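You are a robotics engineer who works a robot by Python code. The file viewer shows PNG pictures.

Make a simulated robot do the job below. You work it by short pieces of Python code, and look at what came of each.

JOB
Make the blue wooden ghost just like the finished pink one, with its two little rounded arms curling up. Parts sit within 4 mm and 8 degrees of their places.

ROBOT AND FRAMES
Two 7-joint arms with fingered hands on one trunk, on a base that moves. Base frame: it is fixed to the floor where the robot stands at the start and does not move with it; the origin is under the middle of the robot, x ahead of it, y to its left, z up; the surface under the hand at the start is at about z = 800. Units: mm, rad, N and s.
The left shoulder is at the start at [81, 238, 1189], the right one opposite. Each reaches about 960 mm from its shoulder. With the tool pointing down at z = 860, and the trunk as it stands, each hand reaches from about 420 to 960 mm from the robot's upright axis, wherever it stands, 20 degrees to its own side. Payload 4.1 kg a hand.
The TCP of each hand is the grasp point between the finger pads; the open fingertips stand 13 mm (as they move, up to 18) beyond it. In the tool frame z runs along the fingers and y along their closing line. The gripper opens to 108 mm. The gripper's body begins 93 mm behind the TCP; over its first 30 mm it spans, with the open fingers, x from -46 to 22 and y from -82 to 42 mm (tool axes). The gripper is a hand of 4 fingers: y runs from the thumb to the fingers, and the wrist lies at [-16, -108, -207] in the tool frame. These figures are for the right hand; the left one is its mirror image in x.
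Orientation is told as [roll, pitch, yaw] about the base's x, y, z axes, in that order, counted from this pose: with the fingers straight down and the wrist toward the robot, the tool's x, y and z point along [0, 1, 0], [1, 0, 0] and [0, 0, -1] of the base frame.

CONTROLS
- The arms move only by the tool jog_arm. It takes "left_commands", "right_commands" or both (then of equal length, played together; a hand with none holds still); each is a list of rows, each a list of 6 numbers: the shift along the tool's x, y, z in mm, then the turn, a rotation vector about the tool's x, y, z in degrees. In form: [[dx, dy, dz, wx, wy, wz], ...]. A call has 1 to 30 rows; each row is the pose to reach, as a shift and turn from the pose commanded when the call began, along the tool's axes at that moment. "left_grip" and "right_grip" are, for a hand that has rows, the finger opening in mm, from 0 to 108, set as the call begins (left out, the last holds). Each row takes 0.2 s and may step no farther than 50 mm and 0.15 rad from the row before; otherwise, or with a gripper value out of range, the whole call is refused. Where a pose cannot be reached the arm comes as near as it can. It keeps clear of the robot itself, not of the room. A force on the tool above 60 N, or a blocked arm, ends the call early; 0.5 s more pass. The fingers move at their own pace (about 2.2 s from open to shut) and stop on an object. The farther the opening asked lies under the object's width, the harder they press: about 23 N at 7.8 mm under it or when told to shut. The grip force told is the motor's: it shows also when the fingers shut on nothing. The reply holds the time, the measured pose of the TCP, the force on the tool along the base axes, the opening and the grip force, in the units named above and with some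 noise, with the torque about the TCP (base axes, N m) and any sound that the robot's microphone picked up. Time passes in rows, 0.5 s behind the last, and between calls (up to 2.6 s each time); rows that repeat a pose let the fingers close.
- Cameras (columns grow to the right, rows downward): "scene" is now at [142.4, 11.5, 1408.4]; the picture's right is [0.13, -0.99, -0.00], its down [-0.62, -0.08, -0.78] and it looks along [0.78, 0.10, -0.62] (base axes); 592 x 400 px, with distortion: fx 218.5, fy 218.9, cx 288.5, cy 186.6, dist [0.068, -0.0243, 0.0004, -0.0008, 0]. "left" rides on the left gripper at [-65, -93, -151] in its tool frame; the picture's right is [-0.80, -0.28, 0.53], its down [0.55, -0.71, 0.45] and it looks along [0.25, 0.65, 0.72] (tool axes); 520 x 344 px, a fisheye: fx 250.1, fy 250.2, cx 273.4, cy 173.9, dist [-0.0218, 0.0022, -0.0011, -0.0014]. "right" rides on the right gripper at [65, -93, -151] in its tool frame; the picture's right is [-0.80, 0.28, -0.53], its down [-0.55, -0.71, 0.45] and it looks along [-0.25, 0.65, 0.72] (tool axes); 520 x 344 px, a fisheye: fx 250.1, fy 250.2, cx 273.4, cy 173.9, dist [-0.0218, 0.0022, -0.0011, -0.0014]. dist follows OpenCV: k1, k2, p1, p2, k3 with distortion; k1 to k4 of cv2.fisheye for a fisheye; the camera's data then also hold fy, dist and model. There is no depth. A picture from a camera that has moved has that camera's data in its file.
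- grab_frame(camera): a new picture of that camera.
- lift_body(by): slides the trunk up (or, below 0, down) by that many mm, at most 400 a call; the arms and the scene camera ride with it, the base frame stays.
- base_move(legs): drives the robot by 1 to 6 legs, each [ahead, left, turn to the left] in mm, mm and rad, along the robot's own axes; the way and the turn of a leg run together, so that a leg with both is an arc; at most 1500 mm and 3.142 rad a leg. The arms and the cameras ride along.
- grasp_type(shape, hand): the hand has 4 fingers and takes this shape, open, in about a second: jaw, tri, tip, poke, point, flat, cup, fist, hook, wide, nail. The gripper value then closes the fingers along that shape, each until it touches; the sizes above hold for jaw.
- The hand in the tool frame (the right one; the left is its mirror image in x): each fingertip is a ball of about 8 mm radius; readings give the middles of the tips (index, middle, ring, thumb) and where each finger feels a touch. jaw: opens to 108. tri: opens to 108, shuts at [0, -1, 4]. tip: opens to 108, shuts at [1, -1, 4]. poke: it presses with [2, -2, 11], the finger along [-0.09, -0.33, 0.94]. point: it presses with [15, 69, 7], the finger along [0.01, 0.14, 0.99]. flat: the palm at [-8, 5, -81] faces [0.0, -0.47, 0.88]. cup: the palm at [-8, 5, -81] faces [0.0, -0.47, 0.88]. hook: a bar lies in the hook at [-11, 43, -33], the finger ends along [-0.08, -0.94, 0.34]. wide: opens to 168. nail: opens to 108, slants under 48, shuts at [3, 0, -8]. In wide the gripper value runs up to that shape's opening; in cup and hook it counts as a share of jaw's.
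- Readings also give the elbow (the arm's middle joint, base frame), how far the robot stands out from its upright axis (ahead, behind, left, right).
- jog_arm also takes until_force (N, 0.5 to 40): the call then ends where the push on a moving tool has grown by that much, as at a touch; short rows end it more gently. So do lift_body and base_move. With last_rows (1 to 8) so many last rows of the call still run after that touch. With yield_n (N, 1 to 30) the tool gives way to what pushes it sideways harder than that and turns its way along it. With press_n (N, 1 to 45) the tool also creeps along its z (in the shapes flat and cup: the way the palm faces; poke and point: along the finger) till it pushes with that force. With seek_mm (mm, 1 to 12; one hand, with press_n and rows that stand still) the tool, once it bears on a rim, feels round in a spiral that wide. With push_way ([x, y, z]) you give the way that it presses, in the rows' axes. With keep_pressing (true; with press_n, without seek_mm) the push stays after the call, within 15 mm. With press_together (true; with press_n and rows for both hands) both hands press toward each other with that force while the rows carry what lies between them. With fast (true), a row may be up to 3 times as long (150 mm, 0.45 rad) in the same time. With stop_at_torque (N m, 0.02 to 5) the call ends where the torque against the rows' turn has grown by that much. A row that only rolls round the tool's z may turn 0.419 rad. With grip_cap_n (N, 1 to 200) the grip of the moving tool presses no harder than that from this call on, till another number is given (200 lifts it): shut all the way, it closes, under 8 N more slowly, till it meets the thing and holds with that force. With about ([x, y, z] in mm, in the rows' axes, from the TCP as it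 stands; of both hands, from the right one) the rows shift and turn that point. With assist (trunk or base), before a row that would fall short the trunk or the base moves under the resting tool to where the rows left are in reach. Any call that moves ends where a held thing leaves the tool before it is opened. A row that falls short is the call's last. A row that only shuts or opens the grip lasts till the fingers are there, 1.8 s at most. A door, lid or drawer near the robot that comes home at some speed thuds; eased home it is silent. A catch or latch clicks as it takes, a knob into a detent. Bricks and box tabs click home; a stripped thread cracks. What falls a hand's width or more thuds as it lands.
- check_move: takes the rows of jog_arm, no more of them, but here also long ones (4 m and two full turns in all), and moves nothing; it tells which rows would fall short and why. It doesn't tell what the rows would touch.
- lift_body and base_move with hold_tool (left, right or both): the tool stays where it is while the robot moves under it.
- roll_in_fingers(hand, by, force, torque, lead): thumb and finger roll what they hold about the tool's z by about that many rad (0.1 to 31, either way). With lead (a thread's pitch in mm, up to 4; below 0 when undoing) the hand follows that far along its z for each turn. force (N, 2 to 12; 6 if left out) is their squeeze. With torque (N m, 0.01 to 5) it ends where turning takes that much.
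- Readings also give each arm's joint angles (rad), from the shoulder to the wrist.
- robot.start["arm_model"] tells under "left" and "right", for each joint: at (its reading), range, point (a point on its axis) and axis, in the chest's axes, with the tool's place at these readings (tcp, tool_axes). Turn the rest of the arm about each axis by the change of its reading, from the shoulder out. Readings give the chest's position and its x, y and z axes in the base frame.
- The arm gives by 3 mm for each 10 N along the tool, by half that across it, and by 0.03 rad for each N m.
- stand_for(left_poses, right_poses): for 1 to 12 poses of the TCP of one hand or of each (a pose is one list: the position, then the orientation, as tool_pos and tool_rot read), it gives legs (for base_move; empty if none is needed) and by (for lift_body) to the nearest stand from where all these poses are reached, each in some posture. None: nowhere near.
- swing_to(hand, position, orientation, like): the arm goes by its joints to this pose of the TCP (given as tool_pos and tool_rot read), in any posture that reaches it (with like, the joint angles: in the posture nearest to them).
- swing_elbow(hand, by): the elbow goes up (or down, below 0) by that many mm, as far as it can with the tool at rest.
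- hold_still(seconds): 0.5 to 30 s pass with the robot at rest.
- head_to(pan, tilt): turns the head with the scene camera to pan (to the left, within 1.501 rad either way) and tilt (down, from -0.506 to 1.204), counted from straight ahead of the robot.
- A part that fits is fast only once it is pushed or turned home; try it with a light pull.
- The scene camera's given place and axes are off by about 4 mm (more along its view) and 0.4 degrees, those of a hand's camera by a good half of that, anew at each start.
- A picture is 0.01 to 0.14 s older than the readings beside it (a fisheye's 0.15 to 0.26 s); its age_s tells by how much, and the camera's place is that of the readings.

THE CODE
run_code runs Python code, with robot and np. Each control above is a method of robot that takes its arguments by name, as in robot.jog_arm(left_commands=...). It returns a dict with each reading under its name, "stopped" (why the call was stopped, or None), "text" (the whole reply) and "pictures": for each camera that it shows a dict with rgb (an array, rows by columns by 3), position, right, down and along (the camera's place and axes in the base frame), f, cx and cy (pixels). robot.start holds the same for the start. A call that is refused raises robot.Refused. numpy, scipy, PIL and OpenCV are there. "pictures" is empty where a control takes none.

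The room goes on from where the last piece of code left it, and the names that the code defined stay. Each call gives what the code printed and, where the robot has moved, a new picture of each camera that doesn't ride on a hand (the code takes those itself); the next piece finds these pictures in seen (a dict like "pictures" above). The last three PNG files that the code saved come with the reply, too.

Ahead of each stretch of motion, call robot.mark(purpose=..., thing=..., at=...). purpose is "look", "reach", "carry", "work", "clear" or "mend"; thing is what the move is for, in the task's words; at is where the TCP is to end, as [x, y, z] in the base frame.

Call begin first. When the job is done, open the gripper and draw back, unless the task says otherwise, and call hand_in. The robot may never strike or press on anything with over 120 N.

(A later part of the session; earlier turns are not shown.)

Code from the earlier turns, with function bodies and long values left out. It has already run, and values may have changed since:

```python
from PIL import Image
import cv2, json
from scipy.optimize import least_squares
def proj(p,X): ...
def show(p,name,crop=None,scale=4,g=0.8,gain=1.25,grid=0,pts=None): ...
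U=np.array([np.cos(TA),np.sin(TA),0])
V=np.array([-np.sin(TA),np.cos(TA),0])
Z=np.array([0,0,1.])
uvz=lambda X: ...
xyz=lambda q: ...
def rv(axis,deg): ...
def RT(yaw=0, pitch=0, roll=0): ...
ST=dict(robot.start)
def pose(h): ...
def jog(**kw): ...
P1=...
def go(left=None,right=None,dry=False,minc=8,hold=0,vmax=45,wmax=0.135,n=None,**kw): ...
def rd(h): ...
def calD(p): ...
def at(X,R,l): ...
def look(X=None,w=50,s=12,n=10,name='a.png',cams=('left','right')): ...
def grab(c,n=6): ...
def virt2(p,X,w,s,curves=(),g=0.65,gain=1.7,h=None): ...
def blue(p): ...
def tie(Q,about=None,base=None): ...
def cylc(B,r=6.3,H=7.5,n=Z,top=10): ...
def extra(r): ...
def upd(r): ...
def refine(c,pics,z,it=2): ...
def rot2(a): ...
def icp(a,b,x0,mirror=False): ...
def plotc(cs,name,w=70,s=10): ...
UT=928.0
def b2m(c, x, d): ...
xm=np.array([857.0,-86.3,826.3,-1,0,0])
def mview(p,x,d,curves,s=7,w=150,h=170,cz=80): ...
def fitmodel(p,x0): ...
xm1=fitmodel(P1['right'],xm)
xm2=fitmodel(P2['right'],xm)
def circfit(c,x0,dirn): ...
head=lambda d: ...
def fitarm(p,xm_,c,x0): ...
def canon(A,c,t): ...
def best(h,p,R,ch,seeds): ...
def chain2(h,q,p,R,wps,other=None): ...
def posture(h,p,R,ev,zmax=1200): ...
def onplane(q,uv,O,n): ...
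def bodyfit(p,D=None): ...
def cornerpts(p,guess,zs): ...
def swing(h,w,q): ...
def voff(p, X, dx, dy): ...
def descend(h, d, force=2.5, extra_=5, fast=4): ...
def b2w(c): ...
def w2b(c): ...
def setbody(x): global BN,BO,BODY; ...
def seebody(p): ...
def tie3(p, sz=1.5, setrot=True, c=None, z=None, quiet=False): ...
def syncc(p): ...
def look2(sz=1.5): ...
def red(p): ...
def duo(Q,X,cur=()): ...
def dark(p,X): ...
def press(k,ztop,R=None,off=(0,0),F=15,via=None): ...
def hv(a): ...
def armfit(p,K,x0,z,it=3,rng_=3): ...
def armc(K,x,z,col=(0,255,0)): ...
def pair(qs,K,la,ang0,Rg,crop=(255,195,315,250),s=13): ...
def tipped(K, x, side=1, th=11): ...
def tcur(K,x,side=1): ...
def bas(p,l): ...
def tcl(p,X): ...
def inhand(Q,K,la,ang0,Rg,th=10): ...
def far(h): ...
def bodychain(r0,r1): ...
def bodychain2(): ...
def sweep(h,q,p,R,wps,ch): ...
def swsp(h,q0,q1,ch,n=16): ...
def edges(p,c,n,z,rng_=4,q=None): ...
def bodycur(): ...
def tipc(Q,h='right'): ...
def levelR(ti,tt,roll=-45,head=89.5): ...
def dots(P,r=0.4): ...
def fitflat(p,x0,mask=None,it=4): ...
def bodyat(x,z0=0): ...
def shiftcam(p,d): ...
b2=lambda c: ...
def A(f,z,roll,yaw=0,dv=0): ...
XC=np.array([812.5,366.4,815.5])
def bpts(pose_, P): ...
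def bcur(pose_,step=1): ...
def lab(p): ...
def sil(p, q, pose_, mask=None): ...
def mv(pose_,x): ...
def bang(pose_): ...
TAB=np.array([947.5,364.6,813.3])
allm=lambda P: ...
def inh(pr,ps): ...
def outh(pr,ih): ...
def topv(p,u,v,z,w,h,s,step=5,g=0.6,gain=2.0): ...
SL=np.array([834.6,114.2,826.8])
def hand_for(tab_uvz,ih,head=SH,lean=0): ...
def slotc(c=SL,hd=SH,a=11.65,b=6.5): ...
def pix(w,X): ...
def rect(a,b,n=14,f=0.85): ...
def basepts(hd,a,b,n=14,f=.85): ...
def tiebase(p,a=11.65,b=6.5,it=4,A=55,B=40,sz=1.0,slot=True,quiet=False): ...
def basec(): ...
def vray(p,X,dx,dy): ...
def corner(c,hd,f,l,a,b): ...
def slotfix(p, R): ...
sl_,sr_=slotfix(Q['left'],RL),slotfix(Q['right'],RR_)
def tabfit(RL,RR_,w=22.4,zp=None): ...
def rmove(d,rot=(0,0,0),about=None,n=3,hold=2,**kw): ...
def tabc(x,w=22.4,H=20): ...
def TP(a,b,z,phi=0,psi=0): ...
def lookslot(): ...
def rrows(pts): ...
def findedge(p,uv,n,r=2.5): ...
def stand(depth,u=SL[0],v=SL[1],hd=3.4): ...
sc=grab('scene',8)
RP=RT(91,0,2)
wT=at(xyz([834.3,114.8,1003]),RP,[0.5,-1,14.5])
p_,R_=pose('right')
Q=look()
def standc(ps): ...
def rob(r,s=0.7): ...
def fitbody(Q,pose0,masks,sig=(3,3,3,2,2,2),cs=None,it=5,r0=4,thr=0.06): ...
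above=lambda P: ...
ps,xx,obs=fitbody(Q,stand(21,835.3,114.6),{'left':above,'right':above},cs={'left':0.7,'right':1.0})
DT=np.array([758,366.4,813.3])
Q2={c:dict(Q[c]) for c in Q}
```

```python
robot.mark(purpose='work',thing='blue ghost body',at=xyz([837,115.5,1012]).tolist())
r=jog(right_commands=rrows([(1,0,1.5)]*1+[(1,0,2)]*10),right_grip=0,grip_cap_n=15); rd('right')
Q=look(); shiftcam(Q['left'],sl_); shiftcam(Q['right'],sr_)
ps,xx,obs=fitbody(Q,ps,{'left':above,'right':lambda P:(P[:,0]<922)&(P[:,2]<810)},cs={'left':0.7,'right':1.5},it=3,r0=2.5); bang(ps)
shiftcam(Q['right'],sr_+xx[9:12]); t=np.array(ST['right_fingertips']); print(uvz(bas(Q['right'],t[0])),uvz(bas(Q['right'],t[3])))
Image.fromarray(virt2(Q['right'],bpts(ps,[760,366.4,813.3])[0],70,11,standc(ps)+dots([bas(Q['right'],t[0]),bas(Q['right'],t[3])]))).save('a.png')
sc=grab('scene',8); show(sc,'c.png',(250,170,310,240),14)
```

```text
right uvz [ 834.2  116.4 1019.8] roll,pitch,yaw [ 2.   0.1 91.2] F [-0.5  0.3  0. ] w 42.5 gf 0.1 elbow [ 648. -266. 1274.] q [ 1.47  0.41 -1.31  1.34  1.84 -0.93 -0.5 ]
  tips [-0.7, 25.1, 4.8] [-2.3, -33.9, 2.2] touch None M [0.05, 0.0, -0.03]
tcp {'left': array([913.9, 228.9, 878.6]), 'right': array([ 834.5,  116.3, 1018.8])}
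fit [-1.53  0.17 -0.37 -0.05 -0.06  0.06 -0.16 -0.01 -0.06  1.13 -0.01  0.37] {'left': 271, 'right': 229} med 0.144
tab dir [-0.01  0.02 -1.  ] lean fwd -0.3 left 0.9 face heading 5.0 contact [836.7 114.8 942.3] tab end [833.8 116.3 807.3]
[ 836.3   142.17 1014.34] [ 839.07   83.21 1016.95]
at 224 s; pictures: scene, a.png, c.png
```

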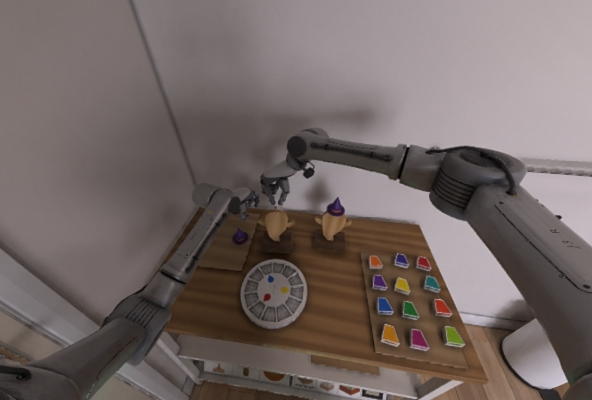

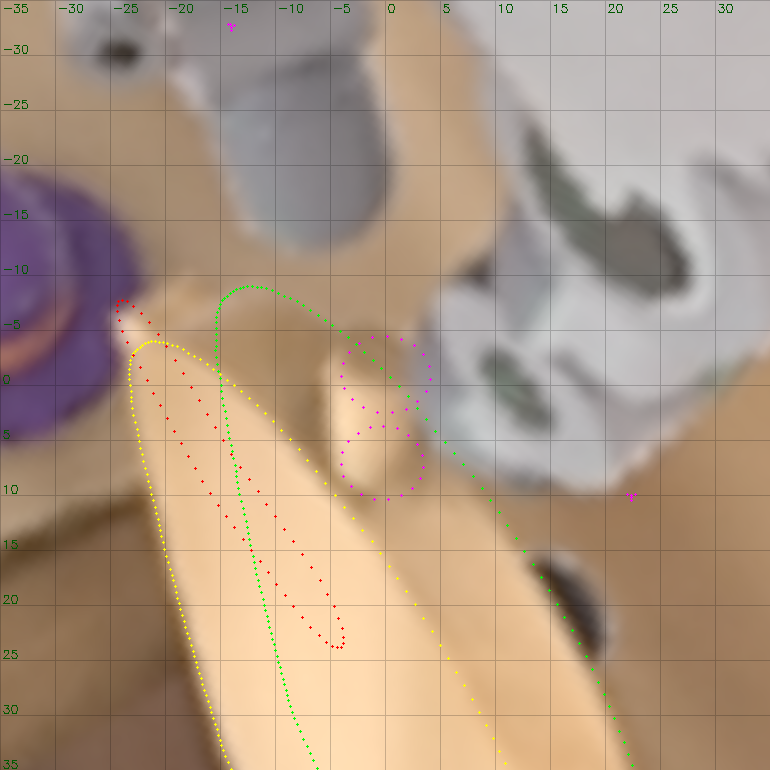

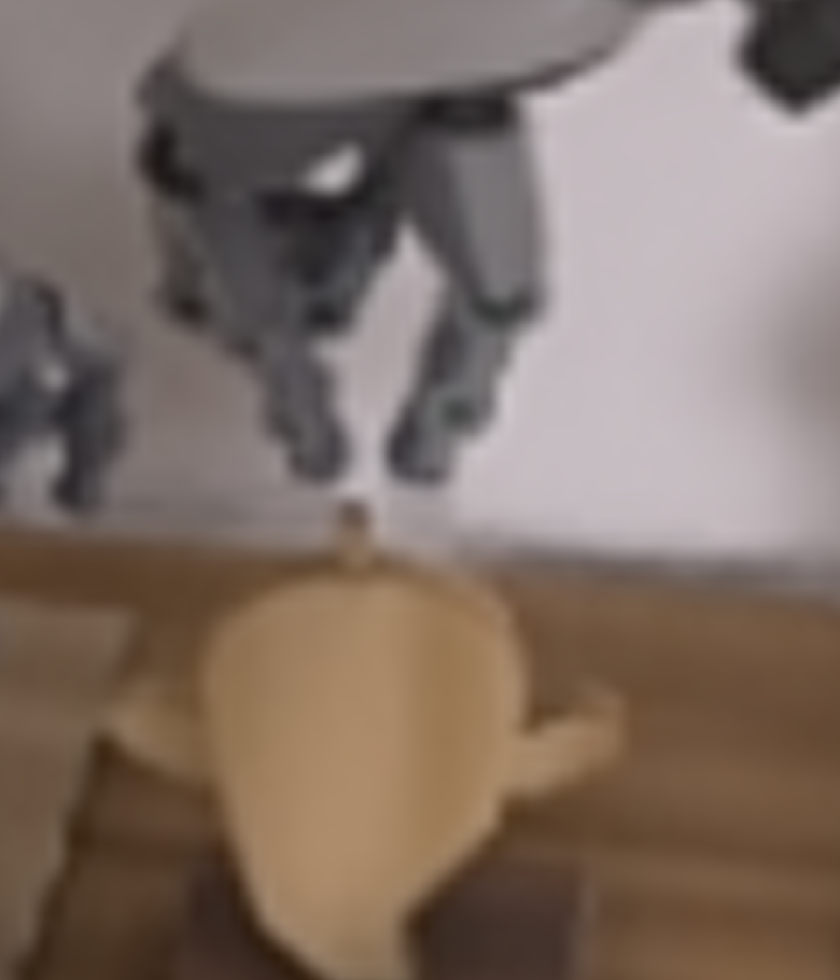

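```python
r=jog(right_commands=[[0]*6],right_grip=0,grip_cap_n=15); rd('right')
Q=look(); shiftcam(Q['left'],sl_); shiftcam(Q['right'],sr_)
ps,xx,obs=fitbody(Q,ps,{'left':above,'right':lambda P:(P[:,0]<922)&(P[:,2]<810)},cs={'left':0.7,'right':1.5},it=3,r0=2.5); bang(ps)
shiftcam(Q['right'],sr_+xx[9:12]); t=np.array(ST['right_fingertips']); print(uvz(bas(Q['right'],t[0])),uvz(bas(Q['right'],t[3])),uvz(bpts(ps,DT)))
Image.fromarray(virt2(Q['right'],bpts(ps,[760,366.4,813.3])[0],70,11,standc(ps)+dots([bas(Q['right'],t[0]),bas(Q['right'],t[3])]))).save('a.png')
sc=grab('scene',8); show(sc,'c.png',(250,170,310,240),14)
```

```text
right uvz [ 834.2  116.4 1019.8] roll,pitch,yaw [ 2.   0.1 91.2] F [-0.6  0.6  0.9] w 0.1 gf 8.7 elbow [ 648. -266. 1274.] q [ 1.47  0.41 -1.31  1.34  1.84 -0.93 -0.5 ]
  tips [2.6, 4.6, 4.3] [1.6, -9.4, 3.7] touch None M [-0.01, -0.02, 0.0]
tcp {'left': array([913.9, 228.9, 878.6]), 'right': array([ 834.5,  116.3, 1018.8])}
fit [-0.04 -0.02 -0.12 -0.02  0.01 -0.01 -0.24 -0.   -0.04  1.1   0.03  0.2 ] {'left': 279, 'right': 228} med 0.144
tab dir [-0.01  0.01 -1.  ] lean fwd -0.3 left 0.9 face heading 5.0 contact [836.7 114.7 942.1] tab end [833.8 116.3 807.1]
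[ 833.37  121.66 1014.8 ] [ 834.64  107.68 1015.38] [[834.87 113.11 996.62]]
at 225 s; pictures: scene, a.png, c.png
```

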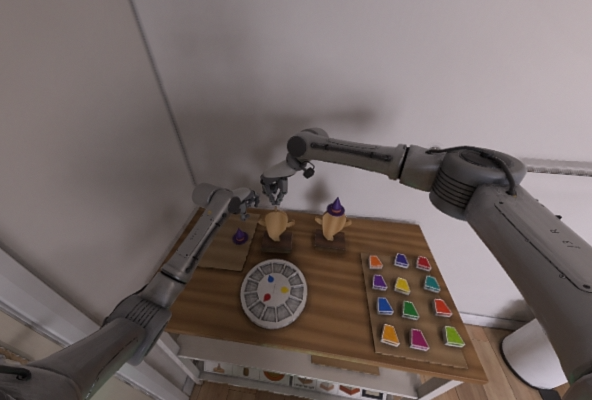

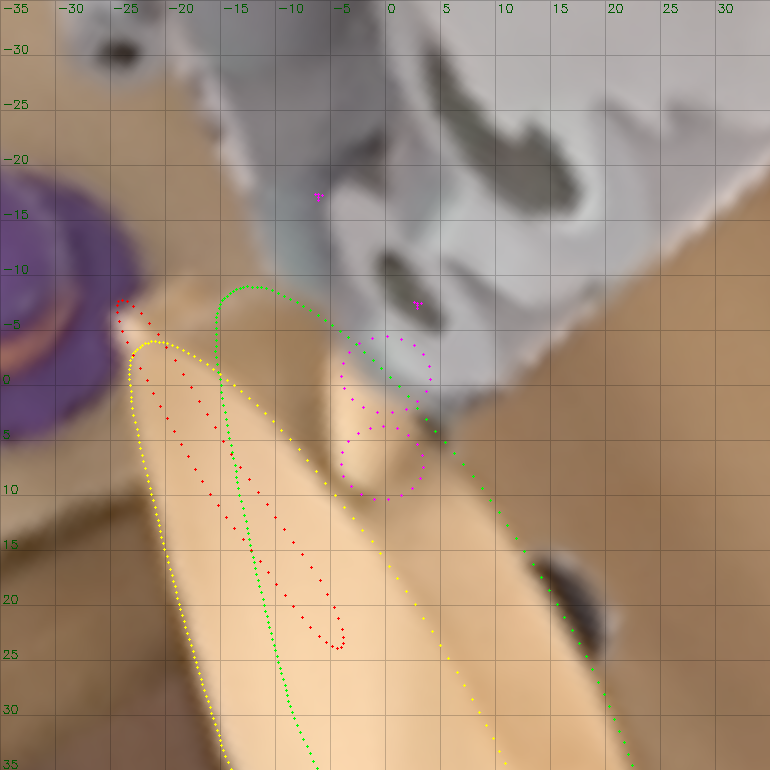

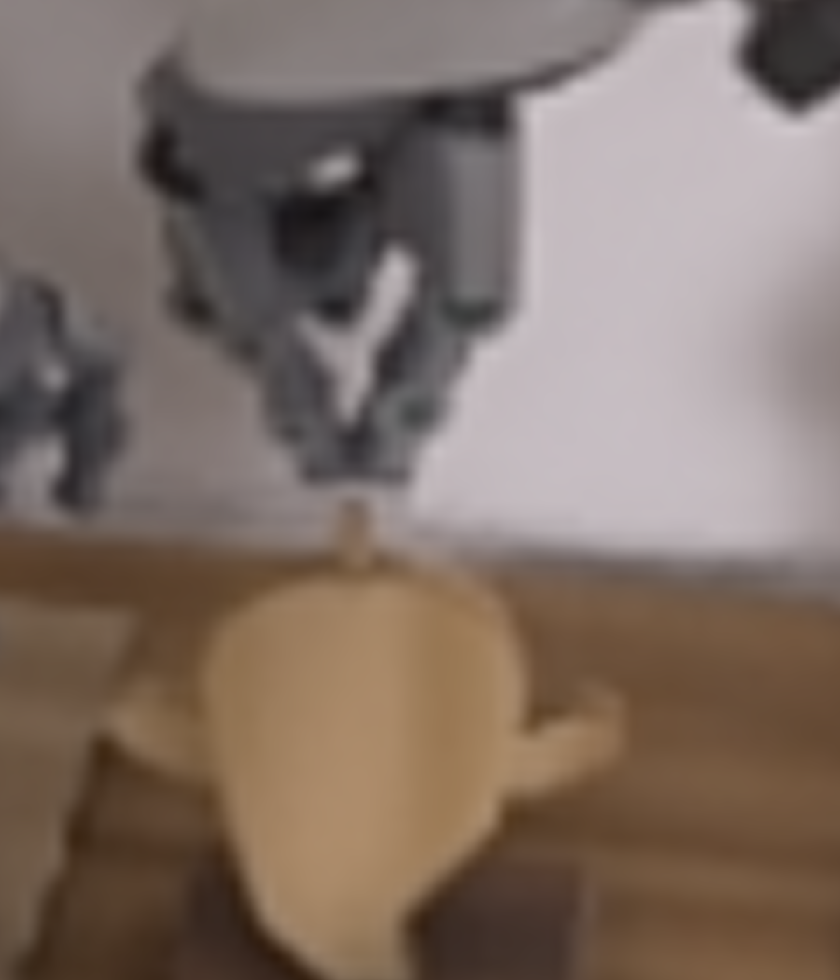

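```python
r=upd(robot.jog_arm(right_commands=rrows([(-0.4,0.2,-z) for z in (3,6,8,10,12,14,16,18,20,22)]),until_force=15)); print(r['stopped']); rd('right')
Q=look(); shiftcam(Q['left'],sl_); shiftcam(Q['right'],sr_)
ps,xx,obs=fitbody(Q,ps,{'left':above,'right':lambda P:(P[:,0]<922)&(P[:,2]<810)},cs={'left':0.7,'right':1.5},it=4,r0=3.5); bang(ps)
shiftcam(Q['right'],sr_+xx[9:12]); t=np.array(ST['right_fingertips']); print(uvz(bas(Q['right'],t[0])),uvz(bas(Q['right'],t[3])),uvz(bpts(ps,DT)))
show(Q['left'],'a.png',(330,0,520,300),4,pts=np.vstack([proj(calD(Q['left']),c[0][::2]) for c in standc(ps)+basec()]))
sc=grab('scene',8); show(sc,'c.png',(250,170,310,260),12)
```

```text
stopped in row 10 (right hand): the force on the tool changed by as much as was asked; the commanded pose now lies on the row's line, as far along as the tool got
right uvz [ 835.2  118.1 1007.6] roll,pitch,yaw [ 1.7  0.2 91.1] F [-0.8 -0.7  4.4] w 0.1 gf 15.2 elbow [ 649. -262. 1268.] q [ 1.46  0.41 -1.33  1.32  1.84 -0.91 -0.51]
  tips [2.2, 3.1, 4.4] [1.1, -7.6, 3.4] touch None M [-0.04, 0.03, -0.04]
tcp {'left': array([913.7, 228.8, 879. ]), 'right': array([ 835. ,  116.6, 1008. ])}
fit [-0.25  1.09  0.85 -0.41  0.19  0.11 -0.34 -0.18 -0.1   1.62  0.55  0.23] {'left': 285, 'right': 225} med 0.156
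tab dir [-0.01  0.01 -1.  ] lean fwd -0.5 left 0.5 face heading 5.1 contact [836.4 115.8 943. ] tab end [833.1 116.4 808. ]
[ 834.73  121.06 1003.88] [ 836.06  110.38 1004.82] [[834.8  114.58 997.49]]
at 228 s; pictures: scene, a.png, c.png
```

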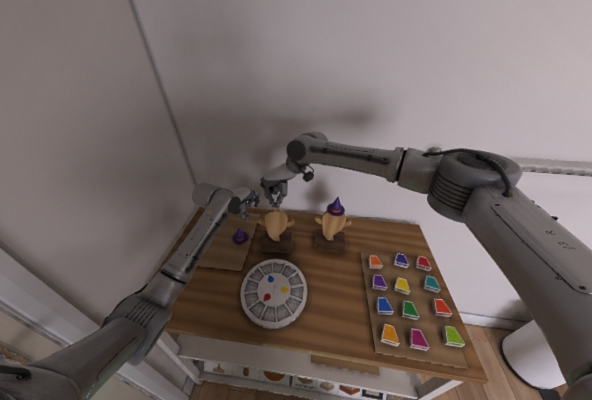

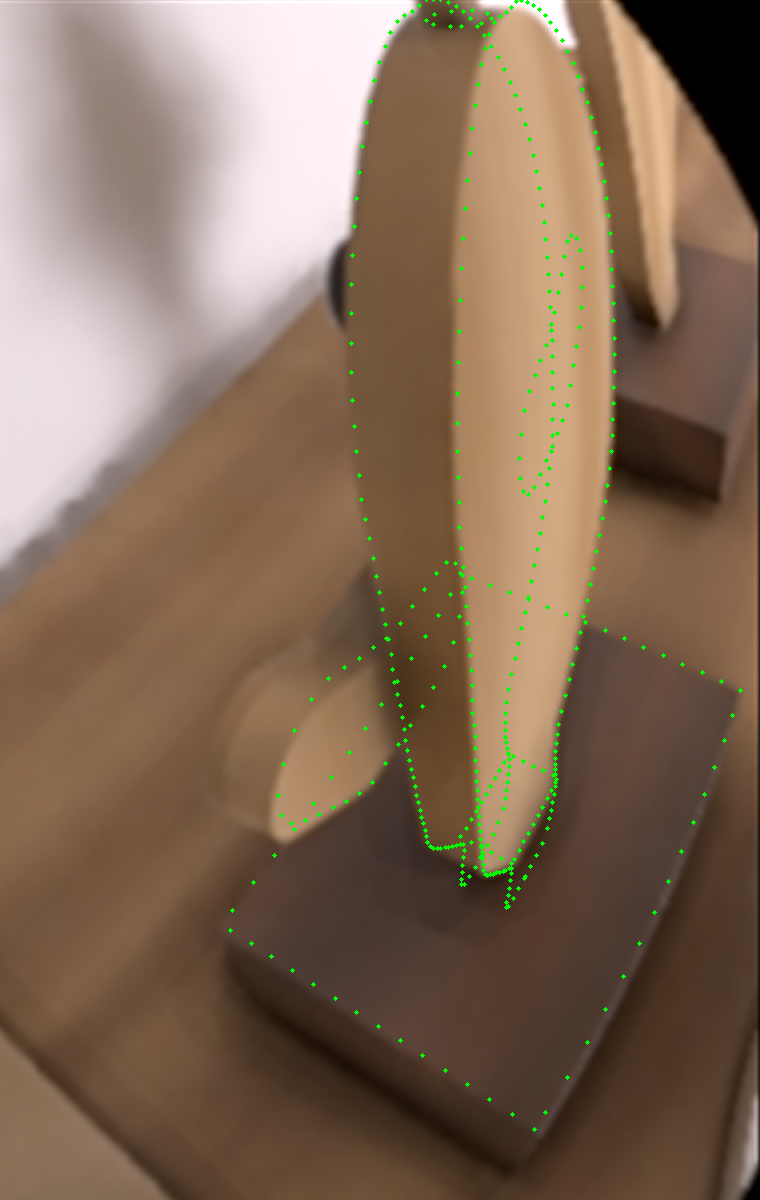

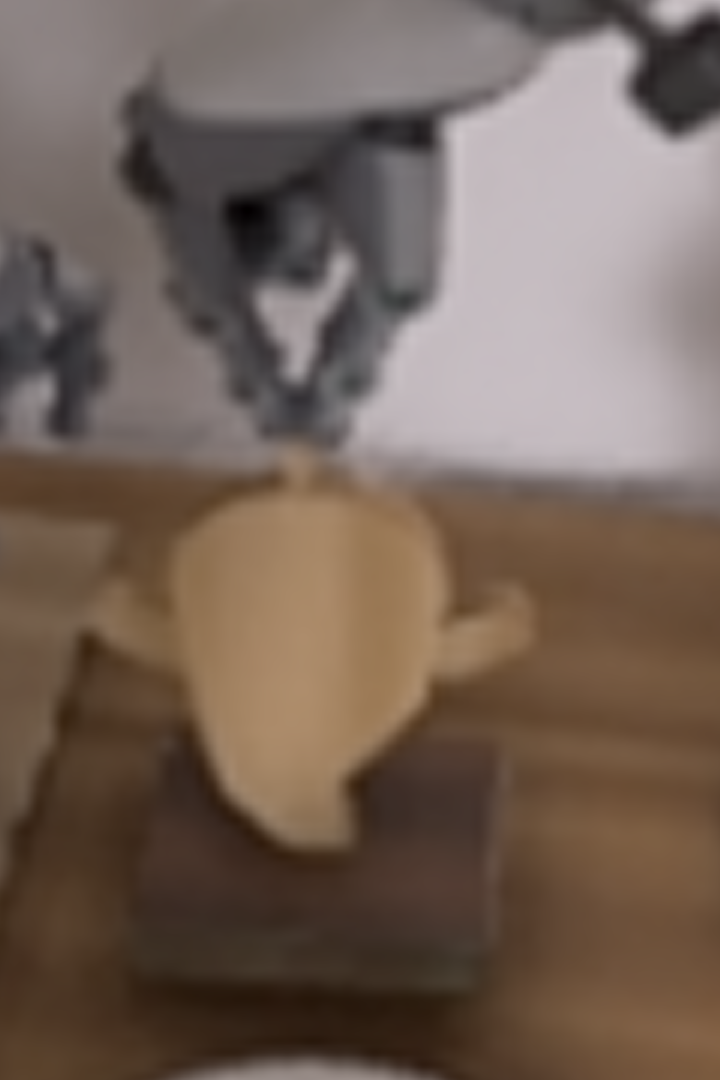

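```python
QP0=Q; p_,R_=pose('right')
r=upd(robot.jog_arm(right_commands=[[0]*6]*6,press_n=26,push_way=(R_.T@-Z).tolist(),right_grip=0,grip_cap_n=22)); print(r['stopped']); rd('right'); print([l for l in r['text'].split('\n') if not l.startswith(('left','right_j','right_f','chest'))])
Q=look(); shiftcam(Q['left'],sl_); shiftcam(Q['right'],sr_)
def flow(pa,pb,box):
    x0,y0,x1,y1=box; g=lambda p:cv2.cvtColor(p['rgb'].astype(np.float32),cv2.COLOR_RGB2GRAY)
    a,b=g(pa),g(pb); M=np.array([[1,0,x0],[0,1,y0]],np.float32)
    cc,M=cv2.findTransformECC(a[y0:y1,x0:x1].copy(),b,M,cv2.MOTION_TRANSLATION,(3,60,1e-5),None,1); return np.round(M[:,2]-[x0,y0],2),round(cc,3)
for nm,b in(('arm',(378,150,425,215)),('eye',(405,50,425,90)),('foot',(425,195,475,228)),('base',(435,260,485,300)),('model',(487,55,512,130))): print(nm,flow(QP0['left'],Q['left'],b))
sc=grab('scene',8); show(sc,'c.png',(250,170,310,260),12)
```

```text
None
right uvz [ 833.5  118.3 1006.1] roll,pitch,yaw [ 1.4  0.6 91.1] F [ 0.2 -0.8 26.5] w 0.1 gf 22.3 elbow [ 648. -260. 1262.] q [ 1.45  0.4  -1.32  1.31  1.84 -0.9  -0.52]
  tips [2.2, 3.1, 4.4] [1.1, -7.6, 3.4] touch None M [-0.04, 0.08, -0.04]
['t: 229.6', 'right_tool_pos: [841.4, -28.2, 1006.1]', 'right_tool_rot: [0.024, -0.01, 1.415]', 'right_wrist_force: [0.1, -0.8, 26.5]', 'right_mean force: [0.1, -0.92, 21.09]', 'right_moment: [-0.04, 0.08, -0.04]', 'right_gripper_width: 0.1', 'right_grasp_force: 22.3', 'right_shape: tip', 'right_elbow: [593.2, -369.0, 1262.1]', "right joints allow a turn about the tool's z of: [2.967, -0.698]", 'trunk travel left (down, up): [-787.0, 153.0]', 'robot x, y, heading: [168.9, -38.1, -0.17]', 'stands out: [796.0, 289.0, 426.0, 325.0]', 'head pan, tilt: [0.129, 0.667]', 'stops so far: 2']
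tcp {'left': array([912.9, 227.6, 878. ]), 'right': array([ 834.7,  118.3, 1007.7])}
arm (array([-2.55,  2.71]), 0.994)
eye (array([-1.33,  3.22]), 0.994)
foot (array([-1.98,  1.15]), 0.998)
base (array([-1.73,  0.07]), 0.993)
model (array([-1.11,  0.85]), 0.999)
at 230 s; pictures: scene, c.png
```

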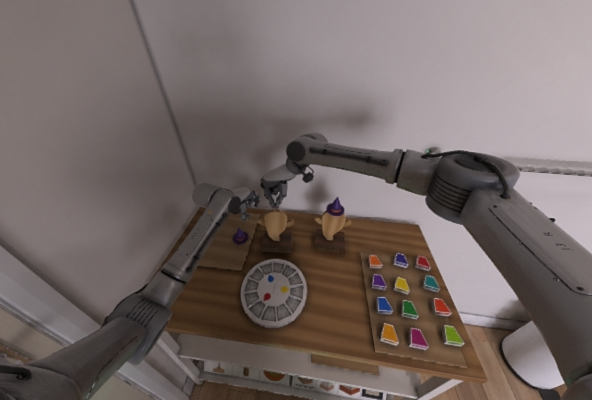

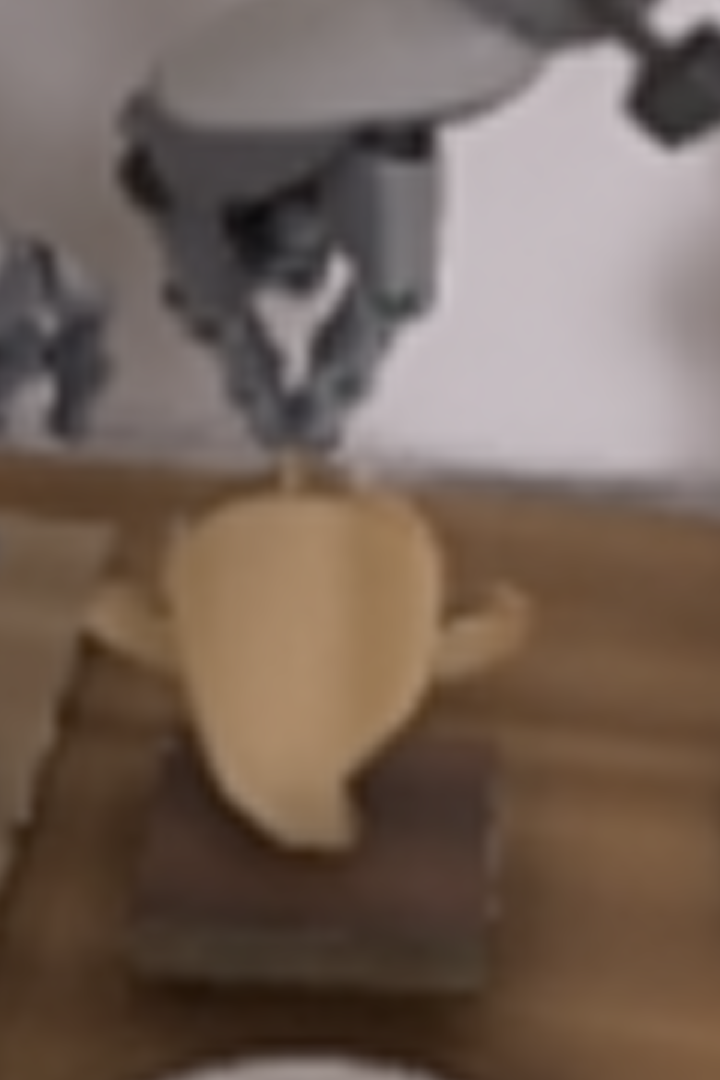

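```python
pics={}
def scan(n,o,d=0):
    if isinstance(o,dict):
        if 'rgb' in o and 'position' in o: pics[n]=o
        elif d<2:
            for k,v in o.items(): scan(n+'.'+str(k),v,d+1)
    elif isinstance(o,list) and d<1 and len(o)<30:
        for i,v in enumerate(o): scan(n+'[%d]'%i,v,d+1)
for n,o in list(globals().items()):
    if n not in('pics',): scan(n,o)
Xm=xyz([863,-86,827]); out=[]; seenp=set()
for n,p in pics.items():
    if id(p) in seenp: continue
    seenp.add(id(p))
    try:
        d=Xm-p['position']; uv=proj(p,Xm)[0]; H_,W_=p['rgb'].shape[:2]
        if d@p['along']>0 and 5<uv[0]<W_-5 and 5<uv[1]<H_-5 and np.hypot(uv[0]-p['cx'],uv[1]-p['cy'])<255: out.append((round(np.linalg.norm(d)/p['f'],2),n,uvz(p['position']).round(),uv.round()))
    except Exception as e: pass
for o in sorted(out,key=lambda x:x[0])[:16]: print(o)
```

```text
(np.float64(1.2), 'Qh.right', array([657.,  52., 998.]), array([356., 338.]))
(np.float64(1.2), 'Qh2.right', array([657.,  52., 998.]), array([356., 338.]))
(np.float64(1.2), 'Qg2.right', array([657.,  52., 998.]), array([356., 338.]))
(np.float64(1.2), 'QBASE.right', array([656.,  52., 997.]), array([357., 337.]))
(np.float64(1.21), 'Qg.right', array([657.,  53., 998.]), array([357., 338.]))
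(np.float64(1.29), 'P1.right', array([ 656., -113., 1074.]), array([150., 180.]))
(np.float64(1.31), 'pr_', array([ 653., -112., 1077.]), array([151., 180.]))
(np.float64(1.48), 'Q.left', array([ 781.,  223., 1014.]), array([492.,  79.]))
(np.float64(1.48), 'q_.left', array([ 783.,  224., 1015.]), array([493.,  80.]))
(np.float64(1.48), 'QS1.left', array([ 783.,  224., 1015.]), array([493.,  80.]))
(np.float64(1.48), 'QS2.left', array([ 783.,  224., 1015.]), array([493.,  80.]))
(np.float64(1.48), 'QS3.left', array([ 783.,  224., 1015.]), array([493.,  80.]))
(np.float64(1.48), 'QS5.left', array([ 783.,  224., 1015.]), array([493.,  80.]))
(np.float64(1.48), 'QS6.left', array([ 783.,  224., 1015.]), array([493.,  80.]))
(np.float64(1.48), 'Q2.left', array([ 784.,  224., 1015.]), array([493.,  80.]))
(np.float64(1.48), 'QP0.left', array([ 783.,  224., 1015.]), array([493.,  80.]))
at 230 s; pictures: none, as the robot has not moved
```

```python
p1=P1['right']; p1.setdefault('cam','right')
show(p1,'a.png',None,2)
Image.fromarray(topv(p1,850,10,826.8,360,130,4.4,20,g=.7,gain=1.8)).save('b.png')
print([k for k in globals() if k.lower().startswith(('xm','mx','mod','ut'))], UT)
```

```text
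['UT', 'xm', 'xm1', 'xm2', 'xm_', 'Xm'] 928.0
at 230 s; pictures: a.png, b.png
```

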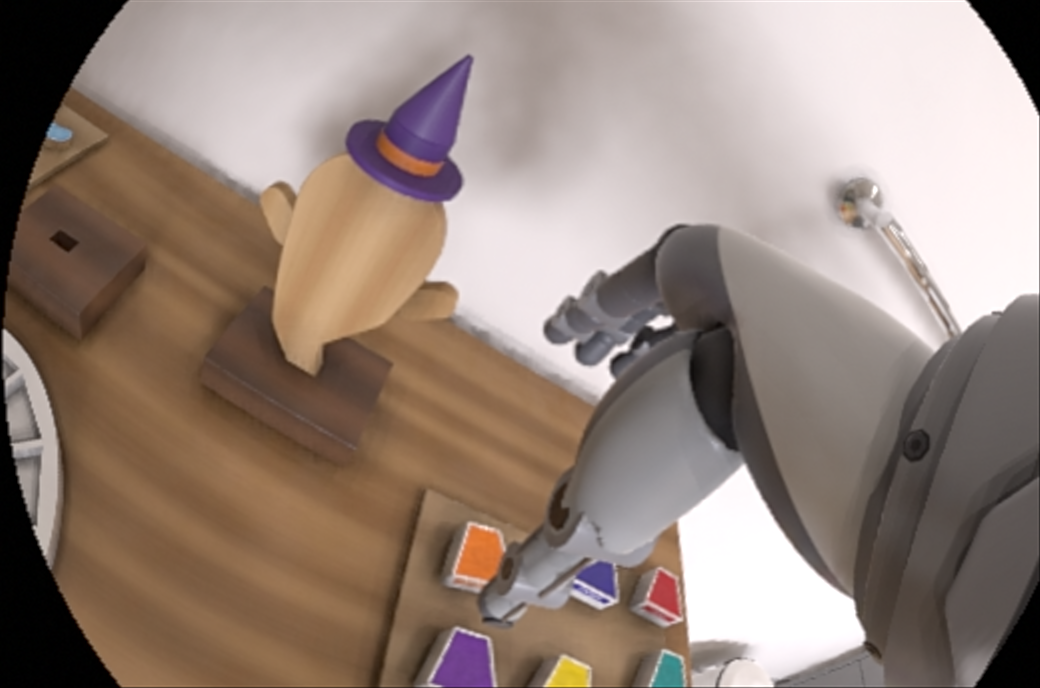

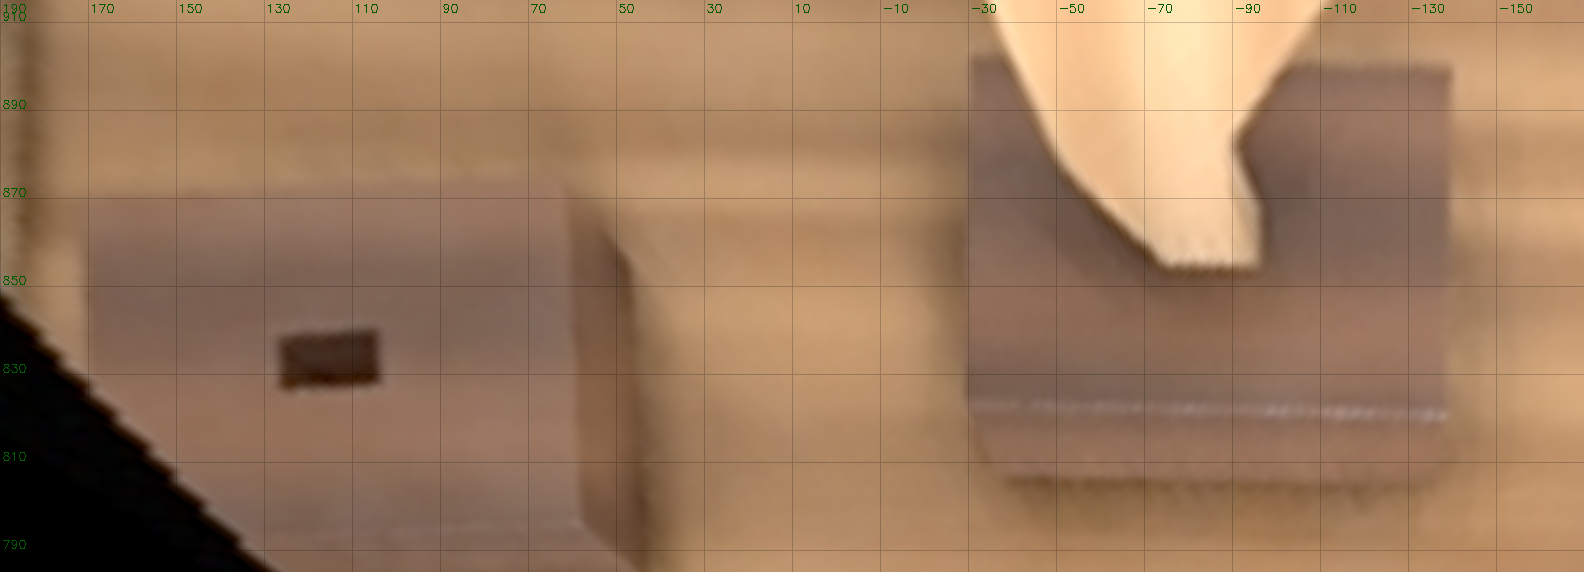

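```python
print(xm,xm1,xm2)
sc=grab('scene',24)
def fit1(p,ps0,mask,sig,it=5,r0=2.0,thr=0.06):
    return fitbody({'s':p},ps0,{'s':mask},sig=sig,it=it,r0=r0,thr=thr)
def stand2(depth,u,v,hd): return stand(depth,u,v,hd)
mk=lambda P:(P[:,0]<924)&(P[:,0]>790)&(P[:,2]<810)&~((P[:,0]>826)&(P[:,0]<862))
res={}
for nm,ps0 in(('blue',stand(19.5,834.6,114.2,3.6)),('model',stand(19.5,861,-84.5,-1.3))):
    a,x_,o=fit1(sc,ps0,mk,(0.01,4,4,3,0.01,0.01)); bang(a); res[nm]=a
pts=np.vstack([proj(calD(sc),bcur(res[k],3)[1][0]) for k in res]+[proj(calD(sc),basec()[1][0][::3]),proj(calD(sc),basec()[0][0][::3])])
show(sc,'a.png',(255,190,360,262),14,pts=pts)
# the model in the close right-hand picture
a,x_,o=fit1(p1,stand(19.5,861,-84.5,-1.3),lambda P:(P[:,0]<924)&(P[:,0]>790)&~((P[:,0]>826)&(P[:,0]<862)),(0.5,4,4,3,0.3,1),r0=4); bang(a)
show(p1,'b.png',(100,50,250,230),6,pts=np.vstack([proj(calD(p1),c[0]) for c in bcur(a,2)]))
```

```text
[857.  -86.3 826.3  -1.    0.    0. ] [854.71 -85.1  827.2   -0.69  -0.03   2.94] [856.47 -85.38 827.09   0.22   0.15   1.68]
fit [-0.    3.82 -1.18 -0.33  0.    0.    0.   -0.    0.  ] {'s': 141} med 0.192
tab dir [-0.   -0.01 -1.  ] lean fwd -0.0 left -0.3 face heading 3.6 contact [836.8 118.5 941.1] tab end [834.6 117.2 806.1]
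fit [ 0.    1.06  1.3  -0.09 -0.    0.   -0.   -0.   -0.  ] {'s': 141} med 0.12
tab dir [ 0. -0. -1.] lean fwd 0.0 left -0.1 face heading -1.3 contact [863.2 -83.1 943.6] tab end [861.  -83.7 808.6]
fit [ 0.26 -2.21  0.77  1.22 -0.04 -0.25 -0.    0.   -0.  ] {'s': 146} med 0.264
tab dir [ 0.    0.02 -1.  ] lean fwd 0.0 left 1.2 face heading -1.6 contact [863.5 -86.4 943.1] tab end [861.4 -83.8 808.1]
at 230 s; pictures: a.png, b.png
```

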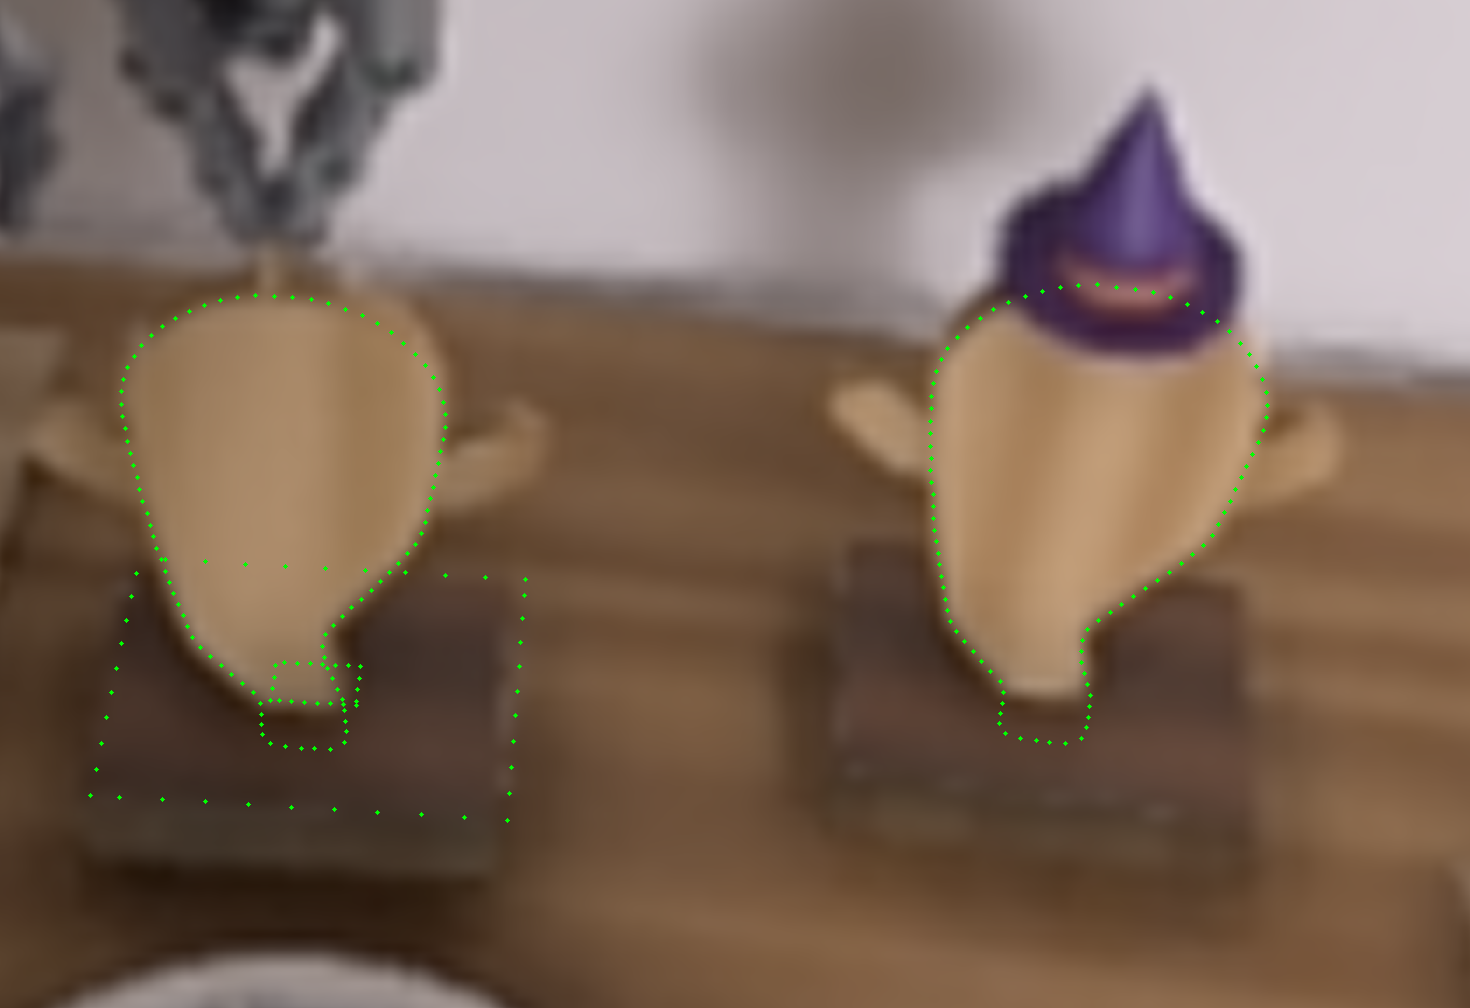

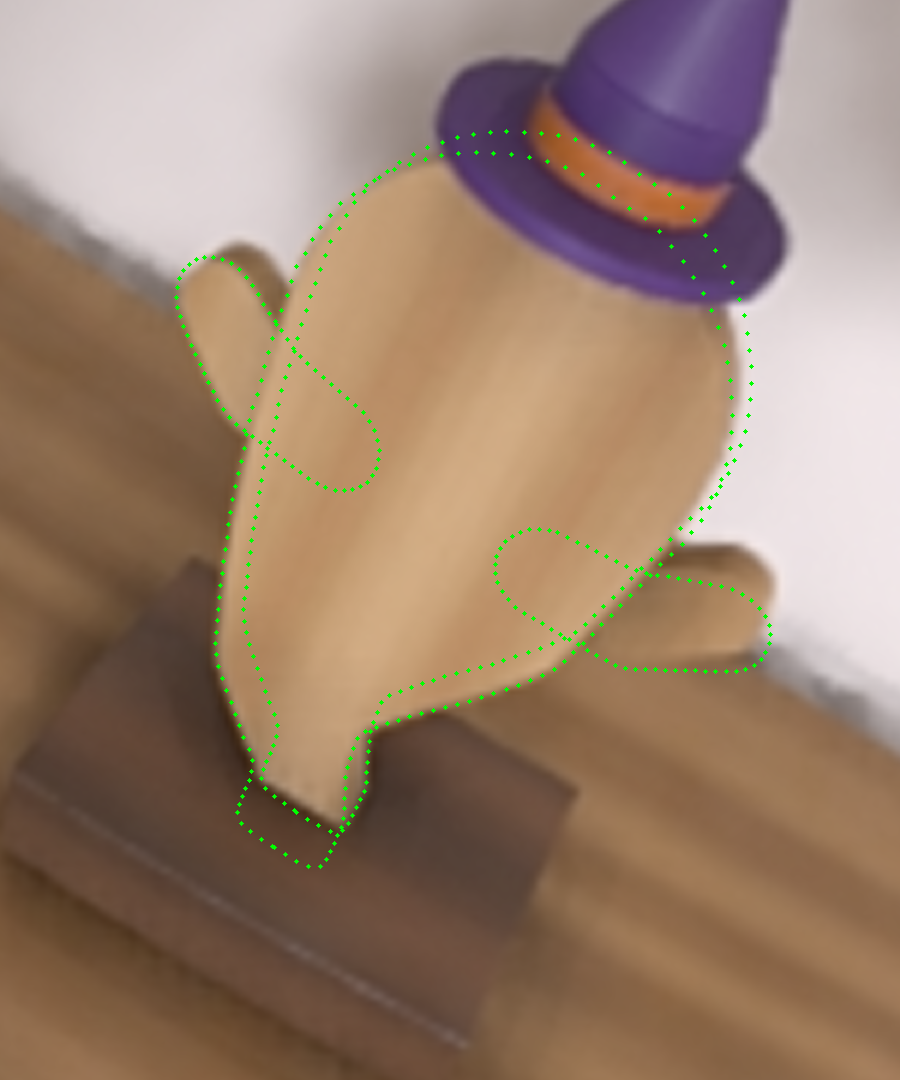

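```python
import inspect
S=grab('scene',6);L=grab('left',6);Rr=grab('right',6)
show(S,'a.png',scale=2);show(L,'b.png',scale=2);show(Rr,'c.png',scale=2)
```

```text
at 230 s; pictures: a.png, b.png, c.png
```

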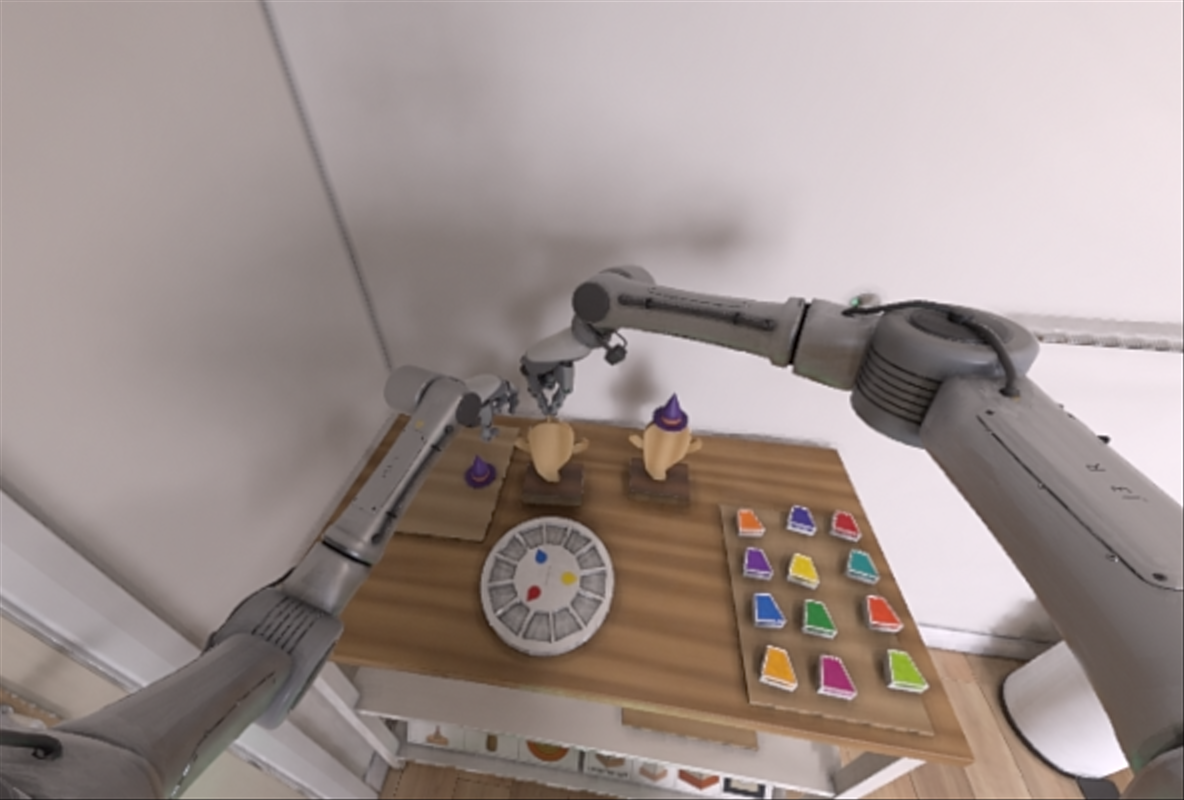

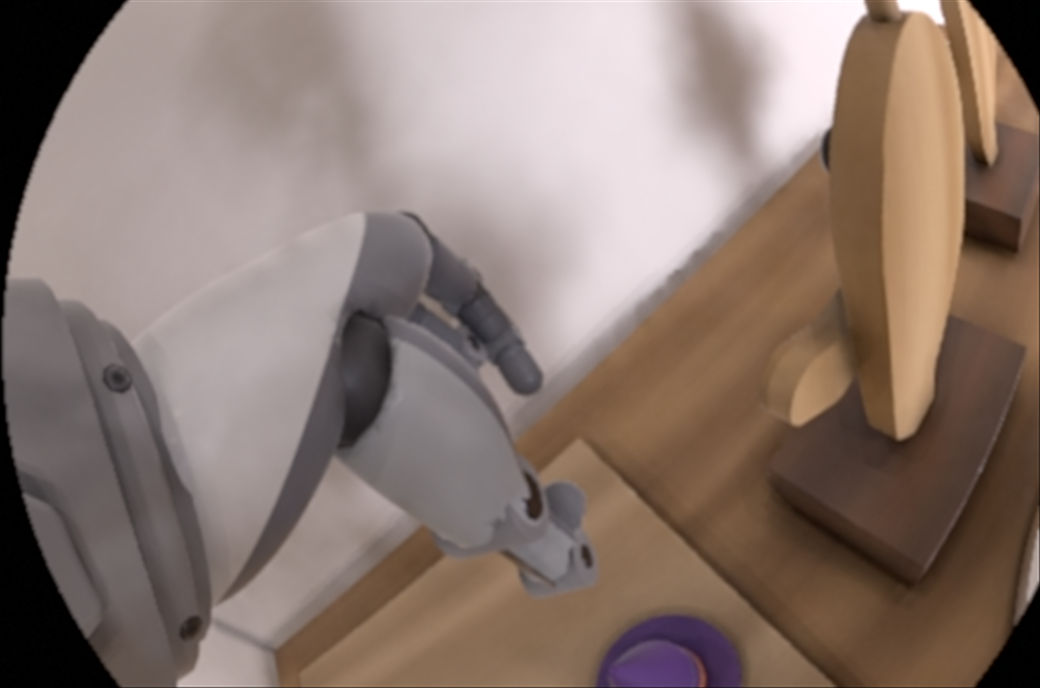

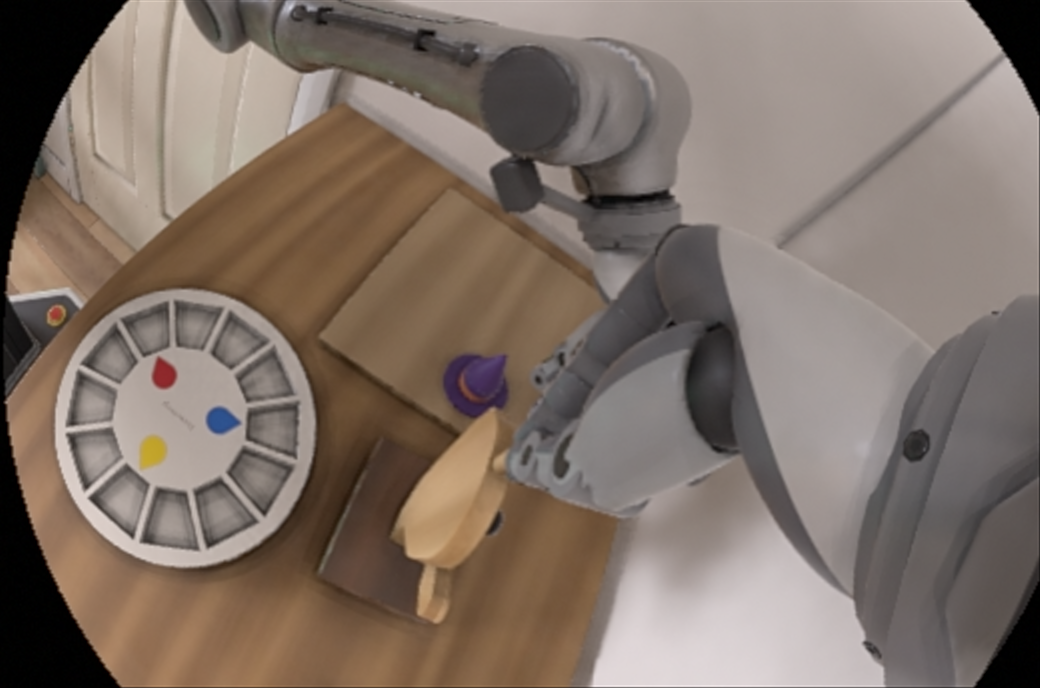

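```python
print(robot.grab_frame(camera='scene').keys())
Lb=grab('left',10)
robot.mark(purpose='work',thing='blue ghost body: press its tab home in the base',at=[float(x) for x in pose('right')[0]-Z*4])
r=jog(right_commands=[[0,0,0,0,0,0]]*6,press_n=40)
rd('right');extra(r);print(r.get('right_mean force'))
La=grab('left',10);Rr=grab('right',6)
show(La,'b.png',crop=(340,0,520,300),scale=4);show(Rr,'c.png',crop=(150,180,330,330),scale=5)
```

```text
dict_keys(['stopped', 'text', 'taken', 'pictures'])
right uvz [ 833.6  118.3 1005.7] roll,pitch,yaw [ 1.3  0.7 91.1] F [ 0.6 -0.5 39.3] w 0.1 gf 22.0 elbow [ 649. -260. 1262.] q [ 1.45  0.4  -1.32  1.31  1.83 -0.9  -0.53]
  tips [2.2, 3.1, 4.4] [1.1, -7.6, 3.4] touch [[1.8, 0.1, 6.5], None, None, [2.6, -2.3, 6.2]] M [-0.07, 0.09, 0.02]
[0.61, -1.4, 37.99]
at 231 s; pictures: scene, b.png, c.png
```

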